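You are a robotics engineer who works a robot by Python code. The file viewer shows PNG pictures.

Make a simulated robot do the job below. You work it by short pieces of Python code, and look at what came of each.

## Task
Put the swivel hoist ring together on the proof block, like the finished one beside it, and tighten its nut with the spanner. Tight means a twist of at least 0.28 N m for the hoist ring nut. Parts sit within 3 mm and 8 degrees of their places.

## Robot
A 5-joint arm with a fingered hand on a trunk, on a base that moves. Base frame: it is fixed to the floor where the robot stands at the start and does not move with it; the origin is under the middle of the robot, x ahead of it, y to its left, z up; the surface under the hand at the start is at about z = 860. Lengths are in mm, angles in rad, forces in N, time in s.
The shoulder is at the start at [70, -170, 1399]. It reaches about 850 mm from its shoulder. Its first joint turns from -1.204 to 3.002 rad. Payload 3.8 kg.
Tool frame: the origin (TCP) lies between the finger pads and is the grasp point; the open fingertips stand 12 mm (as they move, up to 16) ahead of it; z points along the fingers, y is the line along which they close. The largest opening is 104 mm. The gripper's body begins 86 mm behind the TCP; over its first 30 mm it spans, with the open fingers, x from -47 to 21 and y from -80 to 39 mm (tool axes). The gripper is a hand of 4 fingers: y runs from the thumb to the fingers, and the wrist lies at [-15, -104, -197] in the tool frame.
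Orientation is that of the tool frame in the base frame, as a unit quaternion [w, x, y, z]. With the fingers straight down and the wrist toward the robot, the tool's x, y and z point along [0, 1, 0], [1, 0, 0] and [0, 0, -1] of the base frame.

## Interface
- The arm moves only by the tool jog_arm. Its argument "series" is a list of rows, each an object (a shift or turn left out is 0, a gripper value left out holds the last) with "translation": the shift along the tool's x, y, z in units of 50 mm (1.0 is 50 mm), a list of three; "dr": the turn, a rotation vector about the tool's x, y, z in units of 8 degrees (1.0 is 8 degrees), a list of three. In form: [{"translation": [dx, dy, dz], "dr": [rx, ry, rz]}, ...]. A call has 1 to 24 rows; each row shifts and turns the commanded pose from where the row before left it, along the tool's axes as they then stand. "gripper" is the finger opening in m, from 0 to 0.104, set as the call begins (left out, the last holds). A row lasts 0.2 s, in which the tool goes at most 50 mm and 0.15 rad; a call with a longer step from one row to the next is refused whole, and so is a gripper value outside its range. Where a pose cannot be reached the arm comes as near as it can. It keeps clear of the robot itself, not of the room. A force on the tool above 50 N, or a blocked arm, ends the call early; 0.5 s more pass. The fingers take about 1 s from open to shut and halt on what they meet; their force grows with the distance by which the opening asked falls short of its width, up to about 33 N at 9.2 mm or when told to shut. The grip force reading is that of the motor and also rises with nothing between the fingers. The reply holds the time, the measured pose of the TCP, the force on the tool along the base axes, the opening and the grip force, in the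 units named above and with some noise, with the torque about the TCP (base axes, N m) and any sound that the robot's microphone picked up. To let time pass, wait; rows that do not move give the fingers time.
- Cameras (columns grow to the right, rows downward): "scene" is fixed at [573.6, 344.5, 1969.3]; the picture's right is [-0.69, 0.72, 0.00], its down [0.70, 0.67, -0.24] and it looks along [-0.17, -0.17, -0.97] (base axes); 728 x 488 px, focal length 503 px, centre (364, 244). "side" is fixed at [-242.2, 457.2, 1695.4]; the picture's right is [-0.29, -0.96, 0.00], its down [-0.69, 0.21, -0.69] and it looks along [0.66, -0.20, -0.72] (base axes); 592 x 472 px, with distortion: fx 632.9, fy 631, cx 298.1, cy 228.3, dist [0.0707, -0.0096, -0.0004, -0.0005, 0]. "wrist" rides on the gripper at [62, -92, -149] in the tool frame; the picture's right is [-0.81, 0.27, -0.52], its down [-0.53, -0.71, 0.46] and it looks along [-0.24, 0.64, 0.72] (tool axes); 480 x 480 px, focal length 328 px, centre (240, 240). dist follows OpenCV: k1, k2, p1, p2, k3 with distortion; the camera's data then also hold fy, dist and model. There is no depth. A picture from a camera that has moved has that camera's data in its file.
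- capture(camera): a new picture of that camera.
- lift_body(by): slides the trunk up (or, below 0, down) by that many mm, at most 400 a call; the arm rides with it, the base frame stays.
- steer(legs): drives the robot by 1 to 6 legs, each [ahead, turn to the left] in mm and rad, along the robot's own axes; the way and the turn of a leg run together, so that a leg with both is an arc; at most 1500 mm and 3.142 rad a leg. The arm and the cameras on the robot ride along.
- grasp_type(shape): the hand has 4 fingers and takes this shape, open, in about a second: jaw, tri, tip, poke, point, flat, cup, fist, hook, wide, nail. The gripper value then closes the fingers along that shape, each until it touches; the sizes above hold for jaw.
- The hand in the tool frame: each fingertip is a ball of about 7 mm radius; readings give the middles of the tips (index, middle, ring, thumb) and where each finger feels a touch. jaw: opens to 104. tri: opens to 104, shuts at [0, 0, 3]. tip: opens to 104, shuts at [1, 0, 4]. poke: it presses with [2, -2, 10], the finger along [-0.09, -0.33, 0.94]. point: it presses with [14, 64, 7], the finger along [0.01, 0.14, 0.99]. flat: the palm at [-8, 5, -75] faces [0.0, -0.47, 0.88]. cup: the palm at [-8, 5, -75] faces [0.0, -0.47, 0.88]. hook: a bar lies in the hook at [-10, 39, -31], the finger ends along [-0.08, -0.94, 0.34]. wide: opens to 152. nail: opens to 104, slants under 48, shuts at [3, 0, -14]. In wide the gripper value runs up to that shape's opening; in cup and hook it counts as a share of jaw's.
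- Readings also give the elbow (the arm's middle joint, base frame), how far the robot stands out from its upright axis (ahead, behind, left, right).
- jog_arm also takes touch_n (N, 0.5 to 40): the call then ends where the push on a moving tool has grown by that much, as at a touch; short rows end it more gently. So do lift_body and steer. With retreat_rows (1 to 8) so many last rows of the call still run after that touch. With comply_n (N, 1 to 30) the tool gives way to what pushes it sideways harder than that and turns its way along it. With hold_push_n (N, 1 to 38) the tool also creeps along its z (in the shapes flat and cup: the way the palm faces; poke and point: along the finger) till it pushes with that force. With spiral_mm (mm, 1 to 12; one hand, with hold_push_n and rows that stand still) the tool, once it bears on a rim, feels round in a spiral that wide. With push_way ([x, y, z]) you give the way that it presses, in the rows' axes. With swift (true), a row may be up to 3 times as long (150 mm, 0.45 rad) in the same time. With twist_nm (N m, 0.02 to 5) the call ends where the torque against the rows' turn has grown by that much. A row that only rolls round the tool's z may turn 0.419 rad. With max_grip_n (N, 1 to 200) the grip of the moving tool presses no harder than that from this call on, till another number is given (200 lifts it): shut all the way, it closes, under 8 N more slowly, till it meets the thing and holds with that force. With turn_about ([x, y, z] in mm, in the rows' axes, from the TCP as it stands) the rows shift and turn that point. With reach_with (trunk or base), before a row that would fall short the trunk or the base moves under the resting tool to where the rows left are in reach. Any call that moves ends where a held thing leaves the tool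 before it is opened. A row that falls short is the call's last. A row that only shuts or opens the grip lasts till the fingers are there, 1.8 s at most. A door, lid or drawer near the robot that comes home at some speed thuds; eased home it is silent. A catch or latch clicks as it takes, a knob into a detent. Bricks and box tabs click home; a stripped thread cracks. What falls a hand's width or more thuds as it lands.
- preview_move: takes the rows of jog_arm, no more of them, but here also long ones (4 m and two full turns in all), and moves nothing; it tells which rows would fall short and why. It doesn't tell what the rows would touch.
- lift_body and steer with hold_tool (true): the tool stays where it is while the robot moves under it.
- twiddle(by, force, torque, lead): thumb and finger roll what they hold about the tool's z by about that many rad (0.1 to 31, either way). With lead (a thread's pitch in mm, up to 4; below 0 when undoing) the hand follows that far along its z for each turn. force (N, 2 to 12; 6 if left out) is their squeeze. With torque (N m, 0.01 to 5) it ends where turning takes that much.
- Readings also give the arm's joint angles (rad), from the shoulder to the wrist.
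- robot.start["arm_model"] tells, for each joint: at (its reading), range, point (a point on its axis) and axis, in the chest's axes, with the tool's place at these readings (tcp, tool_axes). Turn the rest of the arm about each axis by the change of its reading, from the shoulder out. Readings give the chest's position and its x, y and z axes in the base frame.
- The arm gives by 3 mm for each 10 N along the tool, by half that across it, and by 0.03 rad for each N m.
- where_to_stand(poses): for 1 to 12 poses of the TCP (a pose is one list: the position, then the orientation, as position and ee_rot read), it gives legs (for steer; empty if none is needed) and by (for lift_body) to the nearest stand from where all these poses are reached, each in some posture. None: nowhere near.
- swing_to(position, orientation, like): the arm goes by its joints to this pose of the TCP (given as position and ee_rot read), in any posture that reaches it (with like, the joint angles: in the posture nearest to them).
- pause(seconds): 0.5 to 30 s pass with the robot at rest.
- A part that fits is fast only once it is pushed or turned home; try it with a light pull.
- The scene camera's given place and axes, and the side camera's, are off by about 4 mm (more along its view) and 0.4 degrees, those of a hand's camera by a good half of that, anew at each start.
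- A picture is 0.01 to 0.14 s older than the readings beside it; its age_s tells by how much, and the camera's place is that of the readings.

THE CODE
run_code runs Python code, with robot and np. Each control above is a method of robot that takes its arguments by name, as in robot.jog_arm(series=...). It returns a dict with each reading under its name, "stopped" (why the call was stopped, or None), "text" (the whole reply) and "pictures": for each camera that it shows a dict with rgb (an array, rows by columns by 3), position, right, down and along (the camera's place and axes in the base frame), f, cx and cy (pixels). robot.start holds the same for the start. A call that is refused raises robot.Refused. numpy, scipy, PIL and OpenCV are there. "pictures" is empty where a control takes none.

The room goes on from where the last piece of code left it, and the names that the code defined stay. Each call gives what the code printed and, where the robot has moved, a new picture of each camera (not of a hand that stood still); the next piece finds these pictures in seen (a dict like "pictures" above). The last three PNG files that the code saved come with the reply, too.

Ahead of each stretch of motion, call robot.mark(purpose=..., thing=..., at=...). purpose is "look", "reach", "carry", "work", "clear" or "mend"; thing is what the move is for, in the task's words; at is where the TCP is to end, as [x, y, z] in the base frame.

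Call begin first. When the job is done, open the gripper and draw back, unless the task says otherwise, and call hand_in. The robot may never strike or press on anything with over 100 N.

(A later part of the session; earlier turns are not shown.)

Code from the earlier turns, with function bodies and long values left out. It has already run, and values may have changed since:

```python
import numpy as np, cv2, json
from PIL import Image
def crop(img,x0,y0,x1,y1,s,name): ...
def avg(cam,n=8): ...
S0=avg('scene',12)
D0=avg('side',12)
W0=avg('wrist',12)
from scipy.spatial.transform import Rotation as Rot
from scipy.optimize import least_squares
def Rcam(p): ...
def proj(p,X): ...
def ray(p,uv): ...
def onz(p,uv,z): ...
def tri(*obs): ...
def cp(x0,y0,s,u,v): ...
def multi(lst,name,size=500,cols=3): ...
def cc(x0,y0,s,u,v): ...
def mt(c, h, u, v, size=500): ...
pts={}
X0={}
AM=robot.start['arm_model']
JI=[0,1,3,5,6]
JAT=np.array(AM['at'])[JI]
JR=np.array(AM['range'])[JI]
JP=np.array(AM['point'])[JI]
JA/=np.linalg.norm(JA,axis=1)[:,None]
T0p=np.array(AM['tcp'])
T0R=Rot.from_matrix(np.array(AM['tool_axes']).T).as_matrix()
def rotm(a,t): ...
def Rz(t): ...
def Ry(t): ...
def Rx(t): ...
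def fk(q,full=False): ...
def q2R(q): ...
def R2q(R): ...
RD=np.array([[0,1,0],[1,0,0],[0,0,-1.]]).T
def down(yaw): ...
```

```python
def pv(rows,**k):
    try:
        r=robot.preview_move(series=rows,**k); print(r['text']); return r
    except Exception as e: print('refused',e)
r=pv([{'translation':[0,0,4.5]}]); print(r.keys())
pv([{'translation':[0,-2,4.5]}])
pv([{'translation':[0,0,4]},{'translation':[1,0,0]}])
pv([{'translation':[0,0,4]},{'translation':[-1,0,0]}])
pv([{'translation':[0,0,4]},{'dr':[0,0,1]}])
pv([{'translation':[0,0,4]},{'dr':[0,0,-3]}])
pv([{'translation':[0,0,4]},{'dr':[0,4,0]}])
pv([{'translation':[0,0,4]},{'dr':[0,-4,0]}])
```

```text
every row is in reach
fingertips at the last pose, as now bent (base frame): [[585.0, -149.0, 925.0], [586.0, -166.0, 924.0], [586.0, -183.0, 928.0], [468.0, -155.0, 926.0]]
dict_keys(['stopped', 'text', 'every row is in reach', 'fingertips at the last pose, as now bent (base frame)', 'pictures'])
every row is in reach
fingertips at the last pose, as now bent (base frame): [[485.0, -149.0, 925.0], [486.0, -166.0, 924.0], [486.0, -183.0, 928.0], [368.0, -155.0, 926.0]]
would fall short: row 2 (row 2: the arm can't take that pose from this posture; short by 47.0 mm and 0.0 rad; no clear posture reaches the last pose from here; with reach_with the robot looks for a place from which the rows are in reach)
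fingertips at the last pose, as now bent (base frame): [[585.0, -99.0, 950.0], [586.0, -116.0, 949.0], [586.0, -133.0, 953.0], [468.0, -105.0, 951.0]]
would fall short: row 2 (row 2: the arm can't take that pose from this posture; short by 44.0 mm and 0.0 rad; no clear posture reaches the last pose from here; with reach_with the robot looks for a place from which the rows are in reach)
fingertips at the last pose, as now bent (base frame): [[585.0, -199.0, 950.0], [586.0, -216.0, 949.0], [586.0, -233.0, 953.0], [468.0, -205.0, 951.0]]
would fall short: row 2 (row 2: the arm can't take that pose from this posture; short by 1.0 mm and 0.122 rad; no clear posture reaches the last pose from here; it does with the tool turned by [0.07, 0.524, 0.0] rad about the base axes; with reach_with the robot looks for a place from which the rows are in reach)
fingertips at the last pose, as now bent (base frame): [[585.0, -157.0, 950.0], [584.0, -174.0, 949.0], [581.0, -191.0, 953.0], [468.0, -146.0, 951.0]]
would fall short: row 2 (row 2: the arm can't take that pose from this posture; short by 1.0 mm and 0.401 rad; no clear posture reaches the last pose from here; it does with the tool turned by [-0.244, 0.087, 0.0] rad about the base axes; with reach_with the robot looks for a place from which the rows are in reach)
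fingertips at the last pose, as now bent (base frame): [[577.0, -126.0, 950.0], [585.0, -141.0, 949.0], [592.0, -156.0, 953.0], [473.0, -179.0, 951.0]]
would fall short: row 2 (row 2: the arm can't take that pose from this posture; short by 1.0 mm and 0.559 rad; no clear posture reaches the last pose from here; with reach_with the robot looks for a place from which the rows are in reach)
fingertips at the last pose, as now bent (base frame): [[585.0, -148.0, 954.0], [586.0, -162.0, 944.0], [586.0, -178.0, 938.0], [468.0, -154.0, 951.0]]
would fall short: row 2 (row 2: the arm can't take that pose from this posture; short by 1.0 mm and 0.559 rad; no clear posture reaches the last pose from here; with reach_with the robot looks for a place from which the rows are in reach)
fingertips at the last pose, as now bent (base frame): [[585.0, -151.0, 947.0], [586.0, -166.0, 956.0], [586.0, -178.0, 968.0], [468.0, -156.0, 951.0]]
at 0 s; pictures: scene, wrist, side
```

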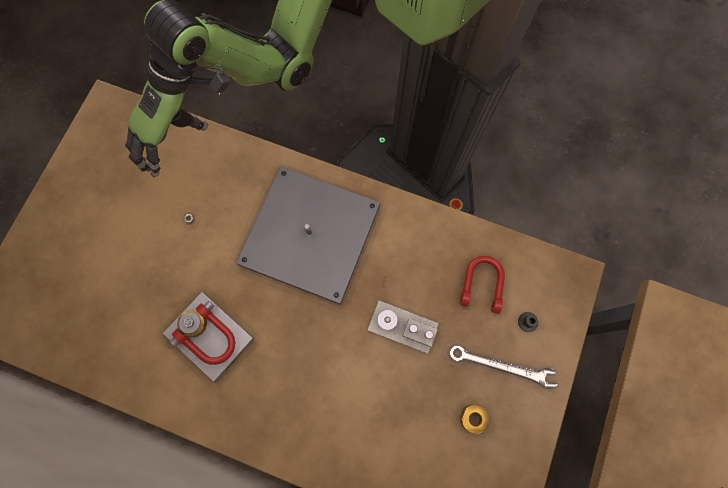

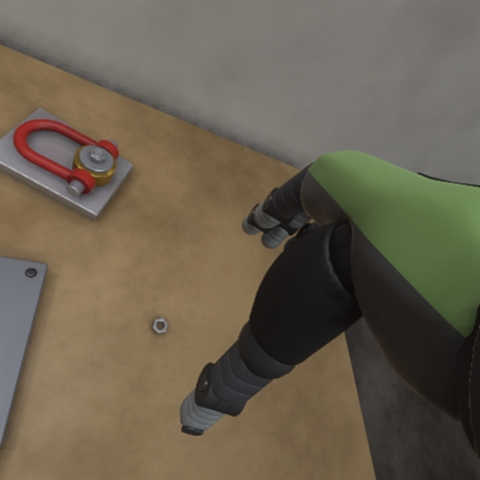

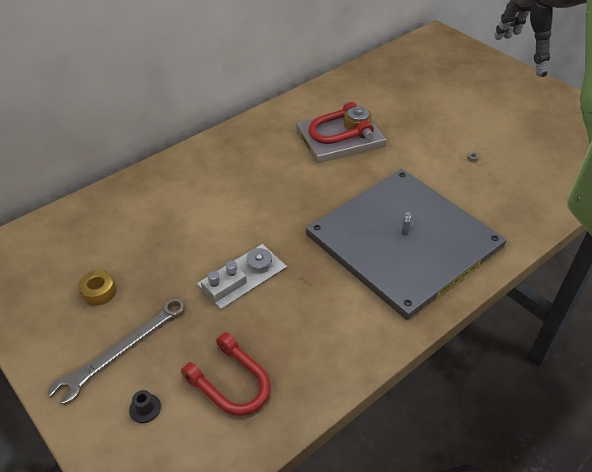

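```python
QH=np.array([0.3,0,1.3,-1.0,0.])
def ik_axis(p,axis_t=(0,0,1),axis_c=(0,0,-1),q0=None):
    axis_t=np.array(axis_t,float);axis_c=np.array(axis_c,float)
    def f(q):
        P_,R=fk(q); return np.r_[P_-p,300*(R@axis_t-axis_c)]
    q0=QH if q0 is None else np.clip(q0,JR[:,0]+1e-4,JR[:,1]-1e-4)
    s=least_squares(f,q0,bounds=(JR[:,0],JR[:,1])); return s.x,np.linalg.norm(s.fun)
def yawof(R): return np.arctan2(R[1,1],R[0,1])
for z in (-400,-500,-580):
    print('z',z)
    for x in (300,400,500,600,700):
        out=[]
        for y in (-450,-350,-250,-200,-155,-100,-50,0,50):
            q,e=ik_axis(np.array([x,y,z]))
            out.append('%6.1f/%5.1f'%(np.degrees(yawof(fk(q)[1])),np.degrees(q[1])) if e<0.5 else '     --     ')
        q,e=ik_axis(np.array([x,-154.5,z]))
        print(x,' '.join(out),q)
```

```text
z -400
300      --       -60.4/ 41.9      --           --           --           --           --           --           --      [-0.49 -0.    2.51 -1.38 -0.  ]
400  -97.9/ 37.1  -52.0/ 32.5  -22.7/ 18.5  -10.6/  9.1   -0.1/  0.1   12.8/-10.7   25.5/-19.7      --           --      [-0.16  0.    2.34 -1.53  0.  ]
500  -66.6/ 33.5  -42.8/ 25.5  -20.3/ 13.6   -9.6/  6.6   -0.1/  0.1   11.5/ -7.8   22.3/-14.6   33.4/-20.7      --      [ 0.13  0.    2.02 -1.5   0.  ]
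600  -50.3/ 27.6  -34.4/ 20.0  -17.0/ 10.4   -8.1/  5.0   -0.1/  0.1    9.6/ -5.9   18.4/-11.2   27.1/-16.0   35.4/-20.4 [ 0.4   0.    1.63 -1.38  0.  ]
700  -36.1/ 22.5  -26.6/ 15.9  -13.5/  8.1   -6.5/  3.9   -0.1/  0.0    7.7/ -4.6   14.5/ -8.8   21.0/-12.7   26.8/-16.3 [ 0.71  0.    1.1  -1.16  0.  ]
z -500
300      --       -27.8/ 41.8  -12.7/ 22.0   -6.0/ 10.6   -0.1/  0.1    7.4/-12.5      --           --           --      [-0.57  0.    2.24 -1.02  0.  ]
400  -66.5/ 36.1  -37.0/ 29.0  -16.7/ 15.6   -7.8/  7.6   -0.1/  0.1    9.5/ -9.0   18.7/-16.7      --           --      [-0.26  0.    2.05 -1.15  0.  ]
500  -54.1/ 30.0  -34.6/ 22.4  -16.4/ 11.7   -7.8/  5.7   -0.1/  0.1    9.3/ -6.7   18.1/-12.6   27.1/-18.0   36.5/-22.7 [ 0.04  0.    1.76 -1.15  0.  ]
600  -43.8/ 24.6  -29.8/ 17.7  -14.6/  9.1   -7.0/  4.4   -0.1/  0.1    8.3/ -5.2   16.0/ -9.8   23.5/-14.2   30.8/-18.1 [ 0.34  0.    1.36 -1.06  0.  ]
700      --           --       -12.0/  7.2   -5.8/  3.5   -0.1/  0.0    6.8/ -4.1   12.9/ -7.8      --           --      [ 0.73  0.    0.69 -0.78  0.  ]
z -580
300  -41.4/ 40.6  -22.4/ 31.1  -10.4/ 16.3   -4.9/  7.9   -0.1/  0.1    6.0/ -9.4   11.8/-17.6      --           --      [-0.54  0.    1.94 -0.76  0.  ]
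400  -49.0/ 32.1  -29.2/ 24.2  -13.5/ 12.7   -6.4/  6.1   -0.1/  0.1    7.7/ -7.3   15.1/-13.7   23.0/-19.5      --      [-0.25  0.    1.76 -0.87  0.  ]
500  -45.2/ 26.3  -29.1/ 19.2  -14.0/ 10.0   -6.6/  4.8   -0.1/  0.1    7.9/ -5.7   15.4/-10.8   23.0/-15.5   30.8/-19.7 [ 0.04  0.    1.47 -0.87  0.  ]
600  -37.3/ 21.7  -26.2/ 15.5  -12.9/  8.0   -6.2/  3.8   -0.1/  0.0    7.3/ -4.6   14.1/ -8.6   20.7/-12.4   27.1/-15.9 [ 0.37  0.    1.03 -0.75  0.  ]
700      --           --           --           --           --           --           --           --           --      [ 0.85  0.    0.19 -0.37  0.  ]
at 0 s; pictures: none, as the robot has not moved
```

```python
STUD=np.array([443.,47.3]); ZB=873.
def ikw(pw,at,aw,base,zc,q0=None):
    Rb=Rz(base[2]); o=np.array([base[0],base[1],zc])
    q,e=ik_axis(Rb.T@(np.array(pw,float)-o),at,Rb.T@np.array(aw,float),q0)
    P_,R,pts=fk(q,True)
    return q,e,Rb@R,[Rb@p_+o for p_ in pts]
def at_phi(ph): ph=np.radians(ph); return np.array([-np.sin(ph),0,np.cos(ph)])
starts=[np.array([0.3,0.1,1.3,-1.0,r]) for r in (-1.2,0,1.2)]+[np.array([0.6,0.7,1.5,-0.5,r]) for r in (-1.5,1.5)]
def iks(pw,at,aw,base,zc):
    out=[]
    for s in starts:
        q,e,R,pts=ikw(pw,at,aw,base,zc,s)
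        if e<0.3 and not any(np.abs(q-o[0]).max()<0.02 for o in out): out.append((q,R,pts))
    return out
print('pickup')
for ph in (45,-45):
  for hd in (40,55,70,85):
    for zc in (1398,1280):
      for q,R,pts in iks([441,362,891],at_phi(ph),[0,0,-1],(0,0,np.radians(hd)),zc):
        print(ph,hd,zc,np.degrees(q).round(),'yaw',np.degrees(yawof(R)).round(),'elbow',pts[2].round())
print('insert')
for ph in (45,-45):
 for psi in range(0,360,30):
  d=np.array([np.cos(np.radians(psi)),np.sin(np.radians(psi)),0])
  for hd in (0,26,50):
    for zc in (1398,1280):
      pw=np.r_[STUD,ZB+14]-d*60
      for q,R,pts in iks(pw,at_phi(ph),d,(0,0,np.radians(hd)),zc):
        if R[2,2]<-0.55: print(ph,psi,hd,zc,np.degrees(q).round(),'ytilt',np.degrees(np.arcsin(R[2,1])).round(),'elbow',pts[2].round())
```

```text
pickup
45 40 1398 [  4. -13.  82. -31.  43.] yaw 7.0 elbow [ 151.    8. 1070.]
45 40 1280 [  5. -17. 104. -55.  39.] yaw 10.0 elbow [144.  26. 958.]
45 55 1398 [ -2.   3.  90. -33.  62.] yaw 10.0 elbow [ 201.  -35. 1058.]
45 55 1280 [ -1.   3. 113. -57.  63.] yaw 10.0 elbow [210. -30. 941.]
45 70 1398 [-13.  22.  96. -29.  85.] yaw 16.0 elbow [ 287.  -72. 1084.]
45 70 1280 [-13.  30. 119. -54.  95.] yaw 12.0 elbow [327. -86. 986.]
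45 85 1398 [-29.  45.  91.  -8. 107.] yaw 36.0 elbow [ 406.  -58. 1174.]
-45 40 1398 [  5. -20.  82. -34. -83.] yaw 99.0 elbow [ 130.   40. 1082.]
-45 55 1398 [  0.  -5.  92. -37. -65.] yaw 101.0 elbow [ 173.    0. 1060.]
-45 55 1280 [  3.  -6. 113. -61. -66.] yaw 102.0 elbow [177.  18. 944.]
-45 70 1398 [ -9.  14. 100. -36. -42.] yaw 106.0 elbow [ 253.  -42. 1068.]
-45 70 1280 [ -6.  18. 121. -61. -37.] yaw 102.0 elbow [280. -34. 956.]
-45 85 1398 [-27.  39. 102. -22. -16.] yaw 121.0 elbow [ 380.  -57. 1150.]
insert
45 0 26 1398 [-27. -14. 118. -49. -98.] ytilt -20.0 elbow [ -11. -100. 1092.]
45 0 26 1280 [ -26.  -20.  140.  -72. -101.] ytilt -16.0 elbow [-14. -64. 980.]
45 30 50 1398 [-43.  19. 125. -48. -81.] ytilt -38.0 elbow [ 134. -276. 1141.]
45 180 26 1398 [  51.    4.   16. -106.   87.] ytilt -27.0 elbow [ 400.  -20. 1206.]
45 330 26 1398 [-31. -19. 105.  -6. -64.] ytilt 17.0 elbow [ -36.  -85. 1107.]
-45 60 26 1398 [-30.  10. 115. -40.  86.] ytilt -15.0 elbow [  36. -238. 1094.]
-45 60 26 1280 [-31.  16. 138. -62.  90.] ytilt -13.0 elbow [  51. -266.  984.]
-45 60 50 1398 [-52.  44. 115. -28. 151.] ytilt -37.0 elbow [ 242. -341. 1224.]
-45 90 26 1280 [-35.  31. 123. -13.  70.] ytilt 21.0 elbow [  84. -342. 1025.]
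-45 90 50 1398 [-51.  53. 105.  -9. 127.] ytilt -20.0 elbow [ 290. -338. 1246.]
-45 120 50 1398 [-40.  46.  82.  31.  84.] ytilt 16.0 elbow [ 277. -311. 1197.]
at 0 s; pictures: none, as the robot has not moved
```

```python
def ik6(p,R,q0,free=('hd',),base=(0,0,0),zc=1398.):
    pass
def Rins(psi,ph,beta=0):
    d=np.array([np.cos(psi),np.sin(psi),0]); up=np.array([0,0,1.]); ph=np.radians(ph); s=np.sign(-ph)
    a=abs(ph)
    z=np.cos(a)*d-np.sin(a)*up; x=s*(np.sin(a)*d+np.cos(a)*up); y=np.cross(z,x)
    return rotm(d,beta)@np.array([x,y,z]).T
def ik_full(pw,Rw,bxy,zc,q0,hd0):
    def f(v):
        P_,R=fk(v[:5]); Rb=Rz(v[5]); o=np.array([bxy[0],bxy[1],zc])
        return np.r_[Rb@P_+o-pw,300*Rot.from_matrix(Rw.T@Rb@R).as_rotvec()]
    s=least_squares(f,np.r_[q0,hd0],bounds=(np.r_[JR[:,0],-3],np.r_[JR[:,1],3])); return s.x,np.linalg.norm(s.fun)
n_=np.array([np.cos(np.radians(22.85)),np.sin(np.radians(22.85))]); v_=np.array([-n_[1],n_[0]])
for ph in (-55,):
  for back in (0,80):
    bxy=-n_*back
    for psi in list(range(50,140,15))+list(range(220,310,15)):
      for zc in (1398,1300,1220):
        d=np.array([np.cos(np.radians(psi)),np.sin(np.radians(psi)),0]); pw=np.r_[STUD,ZB+14]-d*60
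        Rw=Rins(np.radians(psi),ph); sol=[]
        for q0 in ([0,0.2,1.8,-0.6,1.3],[0.8,0.1,0.6,-1.6,-1.3],[-0.5,0.7,1.6,0,1.8]):
            v,e=ik_full(pw,Rw,bxy,zc,np.array(q0),0.5)
            if e<0.3 and not any(np.abs(v-o).max()<0.02 for o in sol): sol.append(v)
        for v in sol: print(ph,back,psi,zc,np.degrees(v).round())
print(tri((S0,(421.5,44.5)),(D0,(569,205))))
print(tri((S0,(421.5,44.5)),(D0,(588,232))))
```

```text
-55 0 65 1398 [-21. -14. 109. -40.  32.   6.]
-55 0 80 1398 [-32.  22. 114. -33.  74.  32.]
-55 0 80 1300 [-36.  34. 133. -50.  87.  32.]
-55 0 95 1398 [-41.  40. 109. -19.  90.  42.]
-55 0 95 1300 [-44.  58. 128. -33. 103.  37.]
-55 0 95 1220 [-43.  80. 139. -41. 122.  32.]
-55 0 110 1398 [-46.  52. 102.  -4.  95.  49.]
-55 0 110 1300 [-47.  72. 120. -15. 108.  39.]
-55 0 110 1220 [-43.  91. 130. -20. 123.  31.]
-55 0 125 1398 [-50.  59.  93.  12.  96.  55.]
-55 0 125 1300 [-49.  80. 111.   2. 108.  42.]
-55 0 125 1220 [-44.  98. 120.  -1. 120.  33.]
-55 0 220 1220 [-66. 124.  80.  70.  76.  59.]
-55 80 80 1398 [-25.  29. 107. -35.  84.  39.]
-55 80 80 1300 [-32.  47. 126. -50. 105.  41.]
-55 80 80 1220 [-39.  76. 138. -58. 134.  41.]
-55 80 95 1398 [-36.  47. 101. -18. 100.  49.]
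-55 80 95 1300 [-40.  66. 119. -30. 116.  43.]
-55 80 95 1220 [-41.  88. 129. -36. 135.  38.]
-55 80 110 1398 [-42.  56.  92.   0. 104.  55.]
-55 80 110 1300 [-44.  76. 109. -10. 117.  45.]
-55 80 110 1220 [-41.  94. 119. -14. 131.  38.]
-55 80 125 1398 [-46.  61.  80.  19. 103.  62.]
-55 80 125 1300 [-46.  81.  99.   9. 114.  49.]
-55 80 125 1220 [-42.  98. 108.   6. 125.  40.]
(array([ 128.68,   49.6 , 1235.13]), [1.3, 1.3])
(array([ 109.58,   34.54, 1207.33]), [2.5, 2.5])
at 0 s; pictures: none, as the robot has not moved
```

```python
for i in range(5):
    r=robot.capture(camera='wrist'); p=r['pictures']['wrist']; print(list(r.keys()),p['position'],np.array(p['along'])*100,p['age_s'])
# refine fixed cameras a little: table at 860, flat block
def adj(p,d):
    q=dict(p); R=Rcam(p)@Rot.from_rotvec(d[3:]).as_matrix().T
    q['position']=np.array(p['position'])+d[:3]; q['right'],q['down'],q['along']=R; return q
keys=list(pts.keys())
wobs={'nut':(160.5,326),'b4':(31.5,273),'m_top':cc(0,95,7,688,398),'m_c1':cc(0,95,7,680,840),'m_c3':cc(0,95,7,284,90),'m_pin1':cc(0,95,7,510,672),'c4':(47,263)}
def res(v):
    Sx=adj(S0,v[0:6]);Dx=adj(D0,v[6:12]);Wx=adj(W0,v[12:18]);Xs=v[18:].reshape(-1,3);r=[]
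    for k,X in zip(keys,Xs):
        w=0.4 if k in('b1','b2','b3','b4','studtop','washer','ring','bushtop','pinA','pinB','nut','spring') else 0.9
        r+=list((proj(Sx,X)[0]-pts[k][0])/w)+list((proj(Dx,X)[0]-pts[k][1])/w)
        if k in wobs: r+=list((proj(Wx,X)[0]-wobs[k])/0.9)
    d=dict(zip(keys,Xs))
    zb=[d[k][2] for k in('b1','b2','b3','b4')]; r+=list((np.array(zb)-np.mean(zb))/0.2)
    r+=[(d['bushfl'][2]-862)/2]+[(d[k][2]-861)/2 for k in('tray1','tray2','tray3','tray4')]+[(d['nut'][2]-870.5)/2]
    r+=list(v[0:3]/3)+list(v[3:6]/0.005)+list(v[6:9]/3)+list(v[9:12]/0.005)+list(v[12:15]/1.7)+list(v[15:18]/0.004)
    return np.array(r)
s=least_squares(res,np.r_[np.zeros(18),np.ravel([X0[k] for k in keys])],x_scale=np.r_[np.tile([1,1,1,.001,.001,.001],3),np.ones(3*len(keys))])
print(s.cost,s.x[:18].reshape(3,6)*[1,1,1,57.3,57.3,57.3])
dS,dD=s.x[:6],s.x[6:12]; X1=dict(zip(keys,s.x[18:].reshape(-1,3)))
for k in keys: print(k,X1[k])
```

```text
['stopped', 'text', 'taken', 'pictures'] [ 435.8  -92.8 1303.2] [ 64.41 -24.44 -72.49] 0.035
['stopped', 'text', 'taken', 'pictures'] [ 435.8  -92.8 1303.2] [ 64.41 -24.44 -72.49] 0.035
['stopped', 'text', 'taken', 'pictures'] [ 435.8  -92.8 1303.2] [ 64.41 -24.44 -72.49] 0.035
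['stopped', 'text', 'taken', 'pictures'] [ 435.8  -92.8 1303.2] [ 64.41 -24.44 -72.49] 0.035
['stopped', 'text', 'taken', 'pictures'] [ 435.8  -92.8 1303.2] [ 64.41 -24.44 -72.49] 0.035
Traceback (most recent call last):
  File "code10", line 8, in <module>
    keys=list(pts.keys())
              ^^^^^^^^
AttributeError: 'list' object has no attribute 'keys'
at 0 s; pictures: none, as the robot has not moved
```

```python
PT={}
PT['b1']=(cc(225,155,6,352,110),cc(295,140,5,999,491))
PT['b2']=(cc(225,155,6,883,304),cc(295,140,5,565,814))
PT['b3']=(cc(225,155,6,668,839),cc(295,140,5,111,437))
PT['b4']=(cc(225,155,6,117,628),cc(295,140,5,537,175))
PT['c1']=(cc(225,155,6,336,65),cc(295,140,5,1057,497))
PT['c2']=(cc(225,155,6,930,286),cc(295,140,5,567,866))
PT['c3']=(cc(225,155,6,692,886),cc(295,140,5,55,440))
PT['c4']=(cc(225,155,6,68,648),cc(295,140,5,535,143))
PT['studtop']=(mt((308,230),15,1233,188),mt((406,223),15,1284,597))
PT['studbase']=(mt((308,230),15,1270,290),mt((406,223),15,1230,915))
PT['nut']=(mt((188,218),12,765,250),mt((473,156),12,762,735))
PT['washer']=(mt((388,320),20,245,247),mt((259,259),20,252,733))
PT['ring']=(mt((475,419),25,256,254),mt((97,287),25,237,710))
PT['bushtop']=(mt((528,321),20,803,248),mt((145,405),20,710,667))
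PT['bushfl']=(mt((528,321),20,753,262),mt((145,405),20,750,785))
PT['pinA']=(mt((420,331),25,1184,226),mt((223,277),25,1333,622))
PT['pinB']=(mt((420,331),25,1342,285),mt((223,277),25,1156,728))
PT['spring']=(cc(355,240,5,512,566),cc(40,235,5,670,355))
PT['tray1']=(cc(355,240,5,120,303),cc(40,235,5,1237,157))
PT['tray2']=(cc(355,240,5,64,449),cc(40,235,5,1113,43))
PT['tray3']=(cc(355,240,5,364,569),cc(40,235,5,784,243))
PT['tray4']=(cc(355,240,5,417,416),cc(40,235,5,906,371))
PT['eye1']=(cc(355,240,5,553,296),cc(40,235,5,932,543))
PT['eye2']=(cc(355,240,5,711,331),cc(40,235,5,757,694))
PT['jaw1']=(cc(355,240,5,1005,663),cc(40,235,5,110,838))
PT['jaw2']=(cc(355,240,5,1013,722),cc(40,235,5,48,803))
PT['m_top']=(cc(150,270,8,303,418),cc(285,85,8,592,190))
PT['m_c1']=(cc(150,270,8,415,175),cc(285,85,8,810,433))
PT['m_c2']=(cc(150,270,8,820,545),cc(285,85,8,258,567))
PT['m_c3']=(cc(150,270,8,508,893),cc(285,85,8,97,305))
PT['m_pin1']=(cc(150,270,8,492,268),cc(285,85,8,675,407))
keys=list(PT.keys())
wobs={'nut':(160.5,326),'b4':(31.5,273),'m_top':cc(0,95,7,688,398),'m_c1':cc(0,95,7,680,840),'m_c3':cc(0,95,7,284,90),'m_pin1':cc(0,95,7,510,672),'c4':(47,263)}
def res(v):
    Sx=adj(S0,v[0:6]);Dx=adj(D0,v[6:12]);Wx=adj(W0,v[12:18]);Xs=v[18:].reshape(-1,3);r=[]
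    for k,X in zip(keys,Xs):
        w=0.4 if k in('b1','b2','b3','b4','studtop','washer','ring','bushtop','pinA','pinB','nut','spring') else 0.9
        r+=list((proj(Sx,X)[0]-PT[k][0])/w)+list((proj(Dx,X)[0]-PT[k][1])/w)
        if k in wobs: r+=list((proj(Wx,X)[0]-wobs[k])/0.9)
    d=dict(zip(keys,Xs))
    zb=[d[k][2] for k in('b1','b2','b3','b4')]; r+=list((np.array(zb)-np.mean(zb))/0.2)
    r+=[(d['bushfl'][2]-862)/3]+[(d[k][2]-861)/3 for k in('tray1','tray2','tray3','tray4')]+[(d['nut'][2]-870.5)/3]
    r+=list(v[0:3]/3)+list(v[3:6]/0.005)+list(v[6:9]/3)+list(v[9:12]/0.005)+list(v[12:15]/1.7)+list(v[15:18]/0.004)
    return np.array(r)
s=least_squares(res,np.r_[np.zeros(18),np.ravel([X0[k] for k in keys])],x_scale=np.r_[np.tile([1,1,1,.001,.001,.001],3),np.ones(3*len(keys))])
print(s.cost,s.x[:18].reshape(3,6)*[1,1,1,57.3,57.3,57.3])
dS,dD=s.x[:6],s.x[6:12]; X1=dict(zip(keys,s.x[18:].reshape(-1,3)))
for k in keys: print(k,X1[k])
a=robot.capture(camera='wrist')['pictures']['wrist']['rgb'].astype(int);b=robot.capture(camera='wrist')['pictures']['wrist']['rgb'].astype(int);print(np.abs(a-b).mean())
```

```text
5.320531763291191 [[ 0.26  1.04  2.18 -0.02  0.05 -0.03]
 [ 1.   -0.24 -0.19  0.03 -0.22 -0.13]
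 [-0.4  -0.26 -1.42 -0.13  0.2   0.14]]
b1 [384.01 -95.42 880.09]
b2 [298.53 107.01 880.08]
b3 [501.14 192.36 880.1 ]
b4 [586.46  -9.95 880.1 ]
c1 [ 375.51 -113.21  879.99]
c2 [280.6  114.21 878.09]
c3 [507.14 211.09 878.71]
c4 [604.41 -16.29 881.61]
studtop [442.33  48.74 927.86]
studbase [442.74  48.5  879.57]
nut [ 608.51 -176.36  870.61]
washer [462.69 309.92 879.74]
ring [485.67 579.08 883.41]
bushtop [250.69 534.26 888.48]
bushfl [250.67 534.29 861.87]
pinA [441.02 361.97 904.55]
pinB [427.16 394.25 904.85]
spring [410.05 465.72 871.67]
tray1 [443.68 265.89 861.89]
tray2 [507.3  292.77 862.49]
tray3 [453.72 421.67 861.01]
tray4 [389.05 394.13 861.06]
eye1 [311.58 401.56 876.3 ]
eye2 [275.57 461.52 876.8 ]
jaw1 [293.47 644.67 864.32]
jaw2 [310.22 661.26 864.66]
m_top [756.47  18.96 928.29]
m_c1 [700.38 -24.24 879.54]
m_c2 [691.33 128.88 880.2 ]
m_c3 [809.72 135.01 878.94]
m_pin1 [700.66  15.44 898.07]
10.456425057870371
at 0 s; pictures: none, as the robot has not moved
```

```python
S0c=adj(S0,dS); D0c=adj(D0,dD)
STUD=np.array([442.5,48.6]); ZB=880.; ZT=860.
ST=robot.start; LOG=[]
def upd(r,show=True):
    global ST
    ST=r; LOG.append({k:v for k,v in r.items() if k!='pictures'})
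    if show: print(' | '.join(l for l in r['text'].split('\n') if not l.startswith(('elbow','stands out','trunk travel'))))
    return r
def pose(r=None):
    r=ST if r is None else r
    return np.array(r['position'],float),q2R(r['ee_rot'])
def chest(r=None):
    r=ST if r is None else r
    ax=np.array(r['chest axes'],float); return np.array(r['chest position'],float),np.arctan2(ax[0,1]-ax[1,0],ax[0,0]+ax[1,1])
def joints(r=None):
    r=ST if r is None else r
    return np.array(r['joint angles'],float)[JI]
def inplane(xy,b=None,off=154.5):
    b=chest()[0][:2] if b is None else np.array(b)
    d=np.array(xy[:2])-b; r=np.linalg.norm(d); return np.arctan2(d[1],d[0])+np.arcsin(off/r),np.sqrt(r*r-off*off)
def rows_from(poses,p0,R0):
    rows=[];p,R=p0,R0
    for p1,R1 in poses:
        t=R.T@(p1-p)/50; dr=Rot.from_matrix(R.T@R1).as_rotvec()/np.radians(8)
        rows.append({'translation':[float(x) for x in t],'dr':[float(x) for x in dr]}); p,R=p1,R1
    return rows
BUSH=np.array([250.7,534.3])
h,x=inplane(BUSH,(0,0)); print(np.degrees(h),x)
robot.mark(purpose='reach',thing='bush of the hoist ring',at=[250.7,534.3,878])
upd(robot.grasp_type(shape='tri'))
upd(robot.steer(legs=[[0,float(h)]]))
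```

```text
80.03911665534888 569.6110339521172
clock: 0.9 | position: [526.4, -154.9, 1151.6] | ee_rot: [0.0, 0.707, 0.707, -0.001] | force: [0.1, 0.0, -0.4] | ft_torque: [-0.02, 0.03, 0.02] | grip_width: 102.1 | gripper_force: 0.1 | shape: tri | fingertips: [[7.5, 58.2, 3.5], [-9.5, 60.0, 4.4], [-24.6, -6.9, -50.1], [0.1, -58.1, 2.3]] | joint angles: [0.506, 0.0, 0.0, 2.136, 0.0, -1.997, 0.0] | robot x, y, heading: [3.6, 1.8, -0.003] | chest position: [0.2, -1.0, 1398.1] | chest axes: [[1.0, 0.0, 0.0], [0.0, 1.0, 0.0001], [0.0, -0.0001, 1.0]]
clock: 4.8 | position: [256.3, 485.5, 1153.7] | ee_rot: [0.0, 0.099, 0.995, 0.0] | force: [0.1, -0.3, -0.6] | ft_torque: [0.01, -0.01, -0.01] | grip_width: 102.1 | gripper_force: 0.1 | shape: tri | fingertips: [[7.5, 58.2, 3.5], [-9.5, 60.0, 4.4], [-25.0, -7.3, -54.9], [-0.4, -60.2, 2.0]] | joint angles: [0.504, 0.0, 0.0, 2.138, 0.0, -1.997, 0.0] | robot x, y, heading: [0.6, -0.8, 1.376] | chest position: [0.6, -1.0, 1398.1] | chest axes: [[0.1966, 0.9805, 0.0001], [-0.9805, 0.1966, 0.0003], [0.0003, -0.0001, 1.0]]
at 5 s; pictures: scene, wrist, side
```

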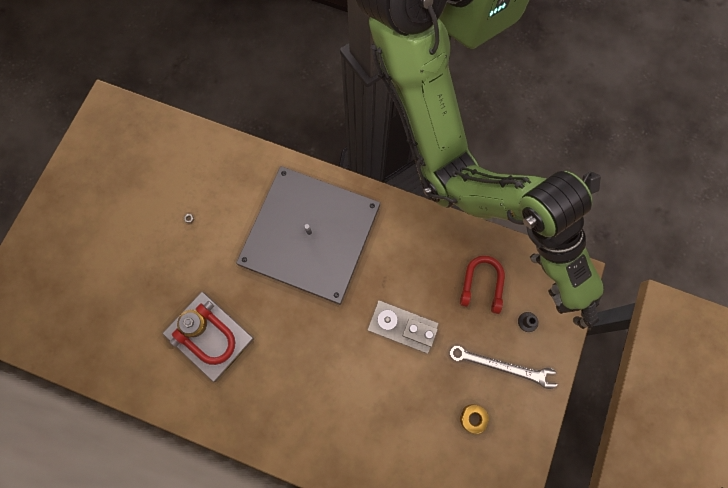

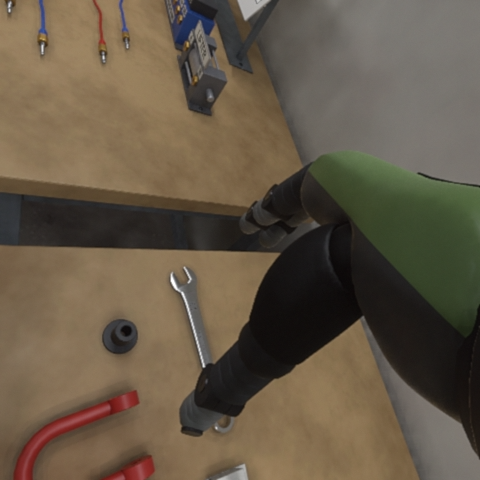

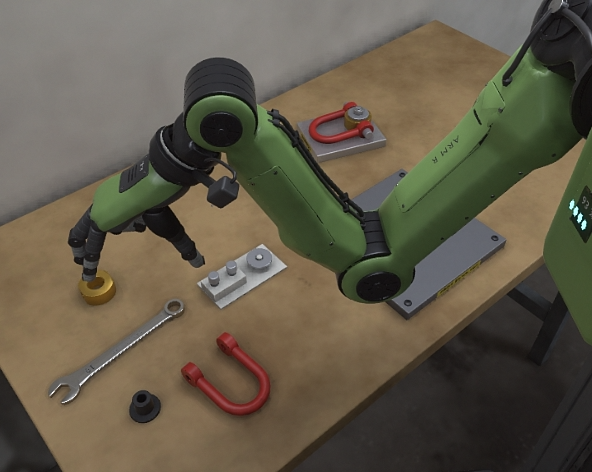

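```python
def avg(cam,n=8):
    ims=[]
    for i in range(n):
        p=robot.capture(camera=cam)['pictures'][cam]; ims.append(p['rgb'].astype(np.float32))
    p=dict(p); p['fl']=np.mean(ims,0); p['rgb']=np.clip(p['fl']+0.5,0,255).astype(np.uint8)
    if cam=='wrist': p['tp'],p['tR']=pose()
    return p
W0['tp'],W0['tR']=pose(robot.start)
W1=avg('wrist')
def fkw(q,r=None):
    c,h=chest(r); P_,R=fk(q); return Rz(h)@P_+c,Rz(h)@R
print(fkw(joints())[0],pose()[0],Rot.from_matrix(fkw(joints())[1].T@pose()[1]).as_rotvec()*1000)
for W in (W0,W1):
    print(W['tR'].T@(W['position']-W['tp']),(Rcam(W)@W['tR']).round(4).tolist())
multi([(W1,(120,336),25),(W1,(85,430),70),(W1,(200,350),95)],'a.png')
print(proj(W1,X1['bushtop']),proj(W1,X1['bushfl']),proj(W1,X1['jaw1']),proj(W1,X1['jaw2']),proj(W1,X1['eye2']))
```

```text
[ 255.42  484.35 1152.49] [ 256.3  485.5 1153.7] [-0.67  0.05  0.37]
[  61.79  -90.81 -151.66] [[-0.8122, 0.2727, -0.5158], [-0.5302, -0.7138, 0.4576], [-0.2434, 0.6451, 0.7243]]
[  62.91  -91.49 -148.6 ] [[-0.8113, 0.2749, -0.5159], [-0.5319, -0.7132, 0.4565], [-0.2425, 0.6448, 0.7249]]
[[128.2  334.66]] [[122.61 339.76]] [[173.76 275.71]] [[186.11 270.1 ]] [[127.   404.86]]
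at 5 s; pictures: a.png
```

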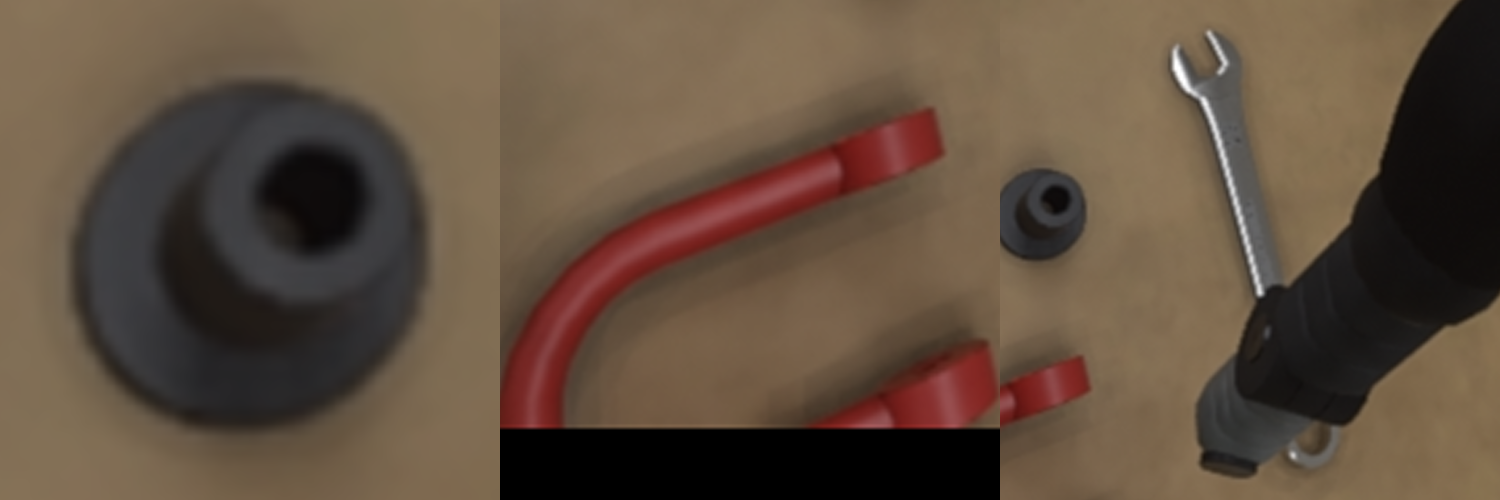

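```python
def ease(n):
    t=np.arange(1,n+1)/n; return 0.5*(3*t*t-2*t**3)+0.5*t
def curve(P_,n,e=True):
    # smooth (Bezier) through control points, n samples by arc length
    P_=np.array(P_,float); t=np.linspace(0,1,200); from math import comb
    k=len(P_)-1; B=sum(comb(k,i)*((1-t)**(k-i)*t**i)[:,None]*P_[i] for i in range(k+1))
    L=np.r_[0,np.cumsum(np.linalg.norm(np.diff(B,axis=0),axis=1))]
    u=(ease(n) if e else np.arange(1,n+1)/n)*L[-1]
    return np.stack([np.interp(u,L,B[:,j]) for j in range(3)],1)
def plan_axis(P_,at=(0,0,1),aw=(0,0,-1),q0=None,off=None):
    c,h=chest(); q=joints() if q0 is None else q0; out=[];qs=[]
    off=np.zeros(3) if off is None else off
    for p in P_:
        q,e=ik_axis(Rz(h).T@(p-off-c),at,Rz(h).T@np.array(aw,float),q)
        if e>0.3: raise Exception('unreachable %s %.1f %s'%(p,e,q))
        out.append((np.array(p,float),Rz(h)@fk(q)[1])); qs.append(q)
    return out,qs
def check(rows):
    r=robot.preview_move(series=rows); ok='every row is in reach' in r['text']
    if not ok: print(r['text'])
    return ok
p0,R0=fkw(joints())
path,qs=plan_axis(curve([p0,[*BUSH,1020],[*BUSH,935]],8))
rows=rows_from(path,p0,R0); print(np.degrees(qs[-1]),check(rows))
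CMD=path[-1]
upd(robot.jog_arm(series=rows,gripper=0.05))
print(fkw(joints())[0],np.degrees(joints()))
W2=avg('wrist'); print(W2['tR'].T@(W2['position']-W2['tp']))
Image.fromarray(cv2.resize(W2['rgb'],None,fx=2,fy=2,interpolation=cv2.INTER_CUBIC)).save('a.png')
```

```text
[ 15.68  -1.58  90.96 -69.68  -2.52] True
clock: 7.6 | position: [250.0, 535.8, 936.0] | ee_rot: [-0.001, 0.078, 0.997, -0.001] | force: [0.1, -0.4, 0.5] | ft_torque: [-0.01, 0.02, 0.01] | grip_width: 49.7 | gripper_force: 0.0 | shape: tri | fingertips: [[8.7, 31.4, 4.5], [-7.8, 31.8, 4.1], [-25.0, -7.3, -54.9], [-0.5, -32.9, 3.6]] | joint angles: [0.278, -0.03, 0.0, 1.588, 0.0, -1.222, -0.044] | joints allow a turn about the tool's z of: [0.0, 0.0] | robot x, y, heading: [0.6, -0.8, 1.375] | chest position: [0.4, -0.8, 1398.1] | chest axes: [[0.1974, 0.9803, 0.0], [-0.9803, 0.1974, 0.0001], [0.0001, 0.0, 1.0]]
[249.71 535.43 936.81] [ 15.93  -1.72  90.99 -70.02  -2.52]
[  59.75  -90.67 -150.4 ]
at 8 s; pictures: scene, wrist, side, a.png
```

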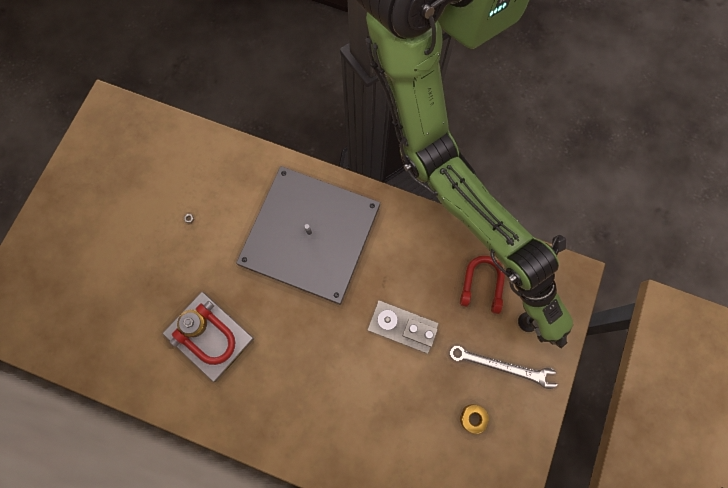

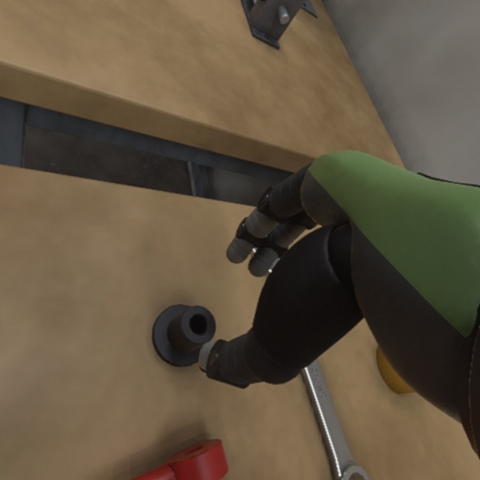

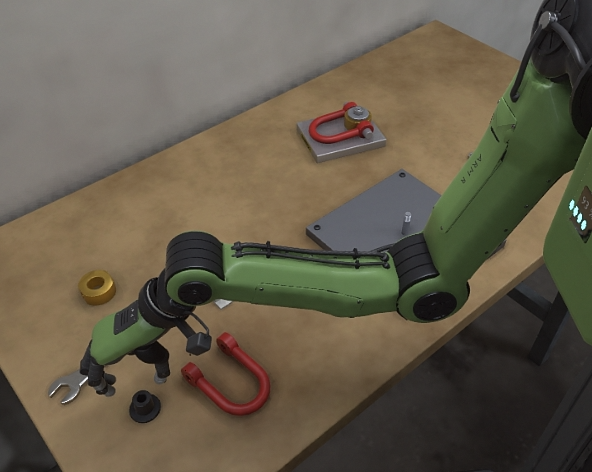

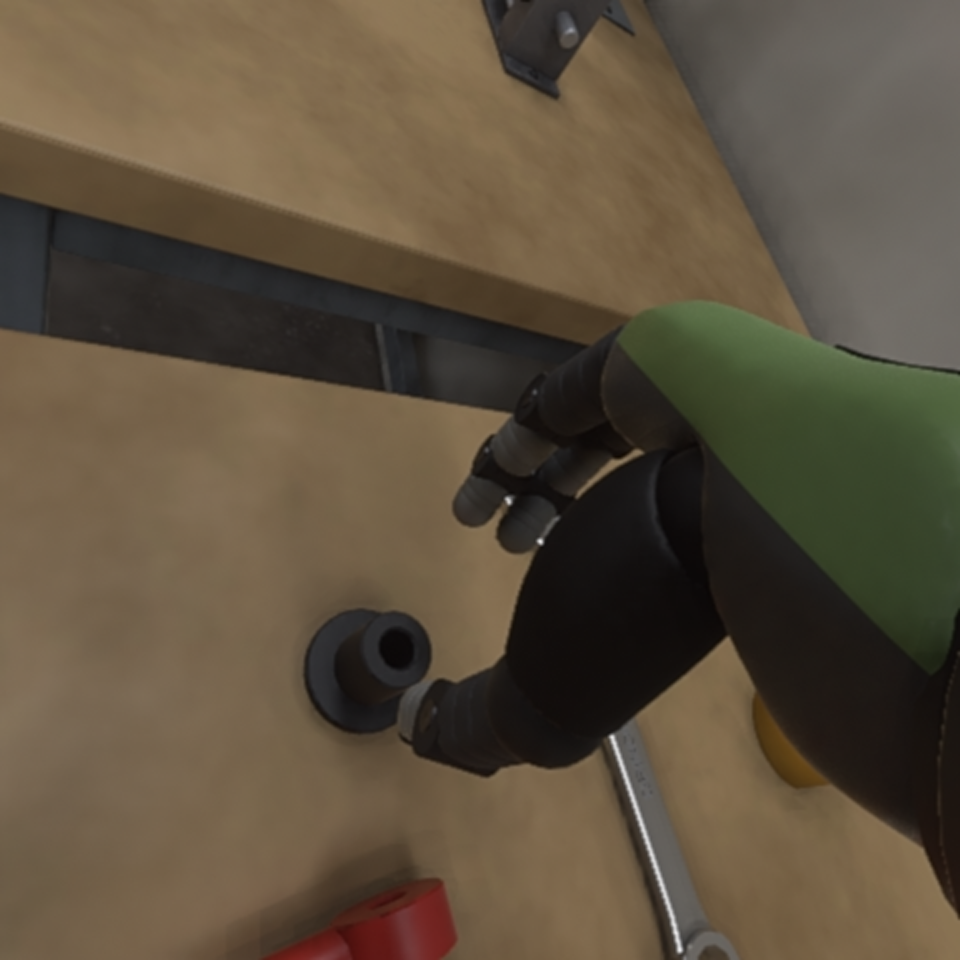

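```python
from scipy.ndimage import map_coordinates, gaussian_filter
HE_R=np.array([[-0.8117,0.2738,-0.5158],[-0.5310,-0.7135,0.4570],[-0.2430,0.6450,0.7246]]); U,_,Vt=np.linalg.svd(HE_R); HE_R=U@Vt
HE_p=np.array([62.,-91.6,-149.4]); HE=np.zeros(6)
def wcam(W,he=None,dp=None):
    he=HE if he is None else he
    q=dict(W); tp,tR=W['tp'],W['tR']
    if dp is not None: tp=tp+dp[:3]; tR=Rot.from_rotvec(dp[3:]).as_matrix()@tR
    q['position']=tp+tR@(HE_p+he[:3]); R=HE_R@Rot.from_rotvec(he[3:]).as_matrix().T@tR.T
    q['right'],q['down'],q['along']=R; return q
def circ(c,r,ax=(0,0,1),n=48,a0=0,a1=360,ref=None):
    ax=np.array(ax,float);ax/=np.linalg.norm(ax)
    e1=np.array([1,0,0.]) if abs(ax[2])>0.8 else np.array([0,0,1.])
    if ref is not None: e1=np.array(ref,float)
    e1=e1-ax*(e1@ax);e1/=np.linalg.norm(e1);e2=np.cross(ax,e1)
    t=np.radians(np.linspace(a0,a1,n)); return np.array(c,float)+r*(np.cos(t)[:,None]*e1+np.sin(t)[:,None]*e2)
def view(p,c,h,curves=(),size=750,gamma=1.0,ptsl=()):
    s=size/(2*h); u,v=c
    M=np.array([[s,0,-(u-h)*s+0.5*s-0.5],[0,s,-(v-h)*s+0.5*s-0.5]])
    src=p['fl'] if 'fl' in p else p['rgb'].astype(np.float32)
    t=cv2.warpAffine(src,M,(size,size),flags=cv2.INTER_CUBIC)
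    t=np.ascontiguousarray((255*(np.clip(t,0,255)/255)**gamma).astype(np.uint8))
    cols=[(0,255,0),(0,255,255),(255,0,255),(255,255,0)]
    for i,C in enumerate(curves):
        uv=(proj(p,C)-[u-h,v-h])*s-0.5
        for a in uv: cv2.circle(t,(int(round(a[0]*16)),int(round(a[1]*16))),20,cols[i%4],-1,cv2.LINE_AA,4)
    for a in ptsl:
        a=(np.array(a)-[u-h,v-h])*s-0.5; cv2.circle(t,(int(round(a[0]*16)),int(round(a[1]*16))),24,(255,80,0),-1,cv2.LINE_AA,4)
    return t
def save(tiles,name,cols=2):
    tiles=list(tiles)
    while len(tiles)%cols and len(tiles)>cols: tiles.append(np.zeros_like(tiles[0]))
    Image.fromarray(np.vstack([np.hstack(tiles[i:i+cols]) for i in range(0,len(tiles),cols)])).save(name)
def ball(cam,c,r=7): return circ(c,r,np.array(c)-cam['position'],n=36)
def tipsw(r=None):
    r=ST if r is None else r; p,R=pose(r); return [p+R@np.array(t) for t in r['fingertips']]
W2['tips']=tipsw()
c2=wcam(W2)
save([view(c2,(185,335),40,[circ([*BUSH,888.5],12),circ([*BUSH,888.5],6.5),circ([*BUSH,864],22)],gamma=0.6),view(c2,(250,255),35,[ball(c2,t) for t in W2['tips'][:2]],gamma=0.6)],'a.png')
```

```text
at 8 s; pictures: a.png
```

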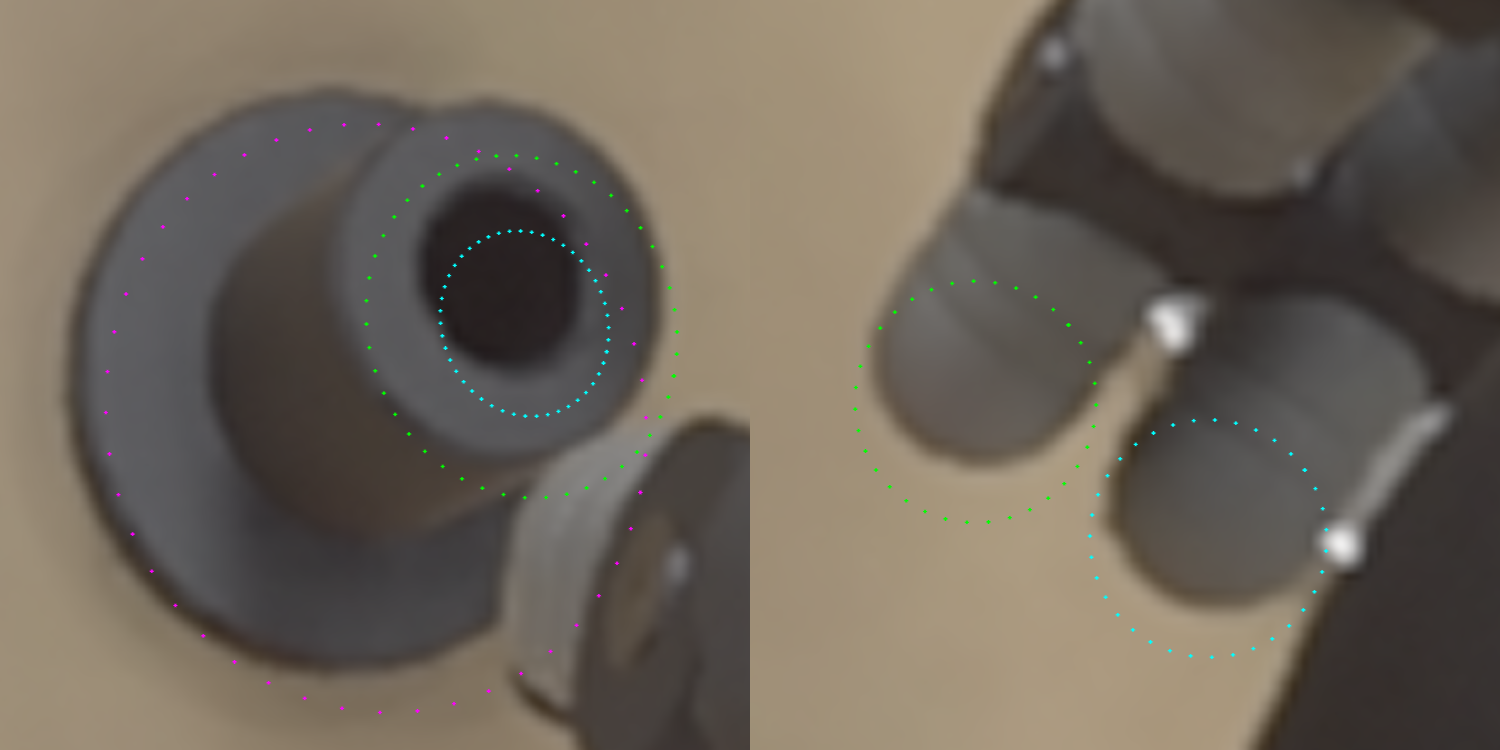

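```python
def edges(p,C,rng=2.5,pol=0,chan=None,sig=0.6,minr=2.0):
    uv=proj(p,C); t=np.gradient(uv,axis=0); t/=np.linalg.norm(t,axis=1)[:,None]+1e-9; nn=np.stack([t[:,1],-t[:,0]],1)
    src=p['fl'] if 'fl' in p else p['rgb'].astype(np.float32)
    if chan is not None: src=(src@np.array(chan,float))[...,None]
    s=np.arange(-rng-0.5,rng+0.51,0.125); q=uv[:,None,:]+s[None,:,None]*nn[:,None,:]-0.5
    prof=np.stack([map_coordinates(gaussian_filter(src[...,k],sig),[q[...,1],q[...,0]],order=3,mode='nearest') for k in range(src.shape[2])],-1)
    g=prof[:,8:]-prof[:,:-8]; sc=s[4:-4]
    m=np.linalg.norm(g,axis=2) if pol==0 else pol*g.mean(2)
    i=m.argmax(1); ok=(i>0)&(i<len(sc)-1)&(m.max(1)>minr)
    return uv+sc[i][:,None]*nn,nn,ok
def efit(views,fn,x0,prior=None,rngs=(4,2.5,1.5),**kw):
    x=np.array(x0,float)
    for rg in rngs:
        E=[[edges(p,C,rg,**kw) for C in fn(x,j)] for j,p in enumerate(views)]
        def f(y):
            r=[]
            for j,p in enumerate(views):
                for C,(e,nn,ok) in zip(fn(y,j),E[j]): r+=list((((proj(p,C)-e)*nn).sum(1))[ok])
            if prior is not None: r+=list((y-np.array(x0))/np.array(prior)*0.3)
            return np.array(r)
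        s=least_squares(f,x,loss='soft_l1',f_scale=0.3); x=s.x
    return x,float(np.sqrt(np.mean(s.fun**2))),[[e[ok] for e,nn,ok in Ej] for Ej in E]
def cfit(p,uv,z,r,a0=0,a1=360,**kw):
    c=onz(p,uv,z); x,e,E=efit([p],lambda x,j:[circ([x[0],x[1],z],x[2],a0=a0,a1=a1)],[c[0],c[1],r],**kw)
    return proj(p,[x[0],x[1],z])[0],x,e
VW={'S':S0,'D':D0,'W0':W0,'W1':W1,'W2':W2}
OB=[]
for k in keys:
    w=0.4 if k in('b1','b2','b3','b4','studtop','washer','ring','bushtop','pinA','pinB','nut','spring') else 0.9
    OB+=[('S',k,PT[k][0],w),('D',k,PT[k][1],w)]
    if k in wobs: OB.append(('W0',k,wobs[k],0.9))
for nm,uv in (('W1',(126.2,330.8)),('W2',(198.3,324.5))):
    c=wcam(VW[nm]); u,x,e=cfit(c,uv,888.5,6.4,rngs=(2,1.5)); print(nm,u,x,e); OB.append((nm,'bushtop',u,0.3))
OB+=[('W1','jaw1',mt((200,350),95,1178,42),1.5),('W1','jaw2',mt((200,350),95,1210,32),1.5),('W1','bushfl',(120,336.3),0.7),('W2','bushfl',(145+345/9.375,295+380/9.375),1.0)]
TIPOB=[((8.7,31.4,4.5),(236.9,253.1)),((-7.8,31.8,4.1),(258.7,266.4))]
ZPRI={'bushfl':(862.5,2),'tray1':(861,2),'tray2':(861,2),'tray3':(861,2),'tray4':(861,2),'nut':(870.5,2)}
EXTRA=[]
def BA(show=True):
    global HE,dS,dD,X1,S0c,D0c,DP
    names=sorted({o[1] for o in OB}); wv=sorted({o[0] for o in OB if o[0] not in('S','D')})
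    for k in names:
        if k not in X1:
            X1[k]=tri(*[((S0c if o[0]=='S' else D0c if o[0]=='D' else wcam(VW[o[0]])),o[2]) for o in OB if o[1]==k])[0]
    n0=18+6*len(wv)
    def f(v):
        cams={'S':adj(S0,v[:6]),'D':adj(D0,v[6:12])}
        for i,w in enumerate(wv): cams[w]=wcam(VW[w],v[12:18],v[18+6*i:24+6*i])
        d=dict(zip(names,v[n0:].reshape(-1,3))); r=[]
        for cn,cam in cams.items():
            oo=[o for o in OB if o[0]==cn]
            r+=list(((proj(cam,[d[o[1]] for o in oo])-np.array([o[2] for o in oo]))/np.array([o[3] for o in oo])[:,None]).ravel())
        ct=wcam(dict(W0,tp=np.zeros(3),tR=np.eye(3)),v[12:18])
        for X,uv in TIPOB: r+=list((proj(ct,X)[0]-uv)/1.0)
        zb=[d[k][2] for k in('b1','b2','b3','b4')]; r+=list((np.array(zb)-np.mean(zb))/0.2)
        r+=[(d[k][2]-z)/s_ for k,(z,s_) in ZPRI.items()]
        for g in EXTRA: r+=list(g(d))
        r+=list(v[0:3]/3)+list(v[3:6]/0.005)+list(v[6:9]/3)+list(v[9:12]/0.005)+list(v[12:15]/1.7)+list(v[15:18]/0.004)
        r+=list((v[18:n0].reshape(-1,6)/[.6,.6,.6,.0015,.0015,.0015]).ravel())
        return np.array(r)
    v0=np.r_[dS,dD,HE,np.zeros(6*len(wv)),np.ravel([X1[k] for k in names])]
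    s=least_squares(f,v0,x_scale=np.r_[np.tile([1,1,1,.001,.001,.001],3+len(wv)),np.ones(3*len(names))],loss='soft_l1',f_scale=2,max_nfev=20)
    v=s.x; dS,dD,HE=v[:6],v[6:12],v[12:18]; S0c=adj(S0,dS);D0c=adj(D0,dD); X1.update(dict(zip(names,v[n0:].reshape(-1,3))))
    DP={w:v[18+6*i:24+6*i] for i,w in enumerate(wv)}
    if show:
        print('cost',s.cost,len(s.fun)-len(v)); print(v[:18].reshape(3,6)*[1,1,1,57.3,57.3,57.3]); print({w:d[:3].round(1).tolist() for w,d in DP.items()})
BA()
for k in ('bushtop','bushfl','studtop','b1','ring','nut'): print(k,X1[k])
c2=wcam(W2); print(onz(c2,OB[-5][2],X1['bushtop'][2]),pose()[0])
```

```text
W1 [126.22 330.96] [248.13 538.03   6.72] 0.09178675463750297
W2 [198.72 324.01] [248.23 537.21   6.76] 0.5791033271234602
cost 5.9443689173521514 71
[[-0.39  0.61  1.6  -0.    0.16 -0.05]
 [ 0.14 -0.05  0.41  0.04 -0.13 -0.18]
 [-0.92 -1.22  1.25  0.23 -0.06 -0.07]]
{'W0': [-0.0, 0.0, -0.1], 'W1': [-0.0, -0.1, -0.1], 'W2': [0.1, 0.0, 0.0]}
bushtop [248.24 534.25 889.02]
bushfl [247.79 533.58 862.02]
studtop [439.64  48.65 927.46]
b1 [381.19 -95.49 879.65]
ring [483.14 578.81 883.35]
nut [ 605.49 -176.33  870.12]
[248.17 534.28 889.02] [250.  535.8 936. ]
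at 8 s; pictures: none, as the robot has not moved
```

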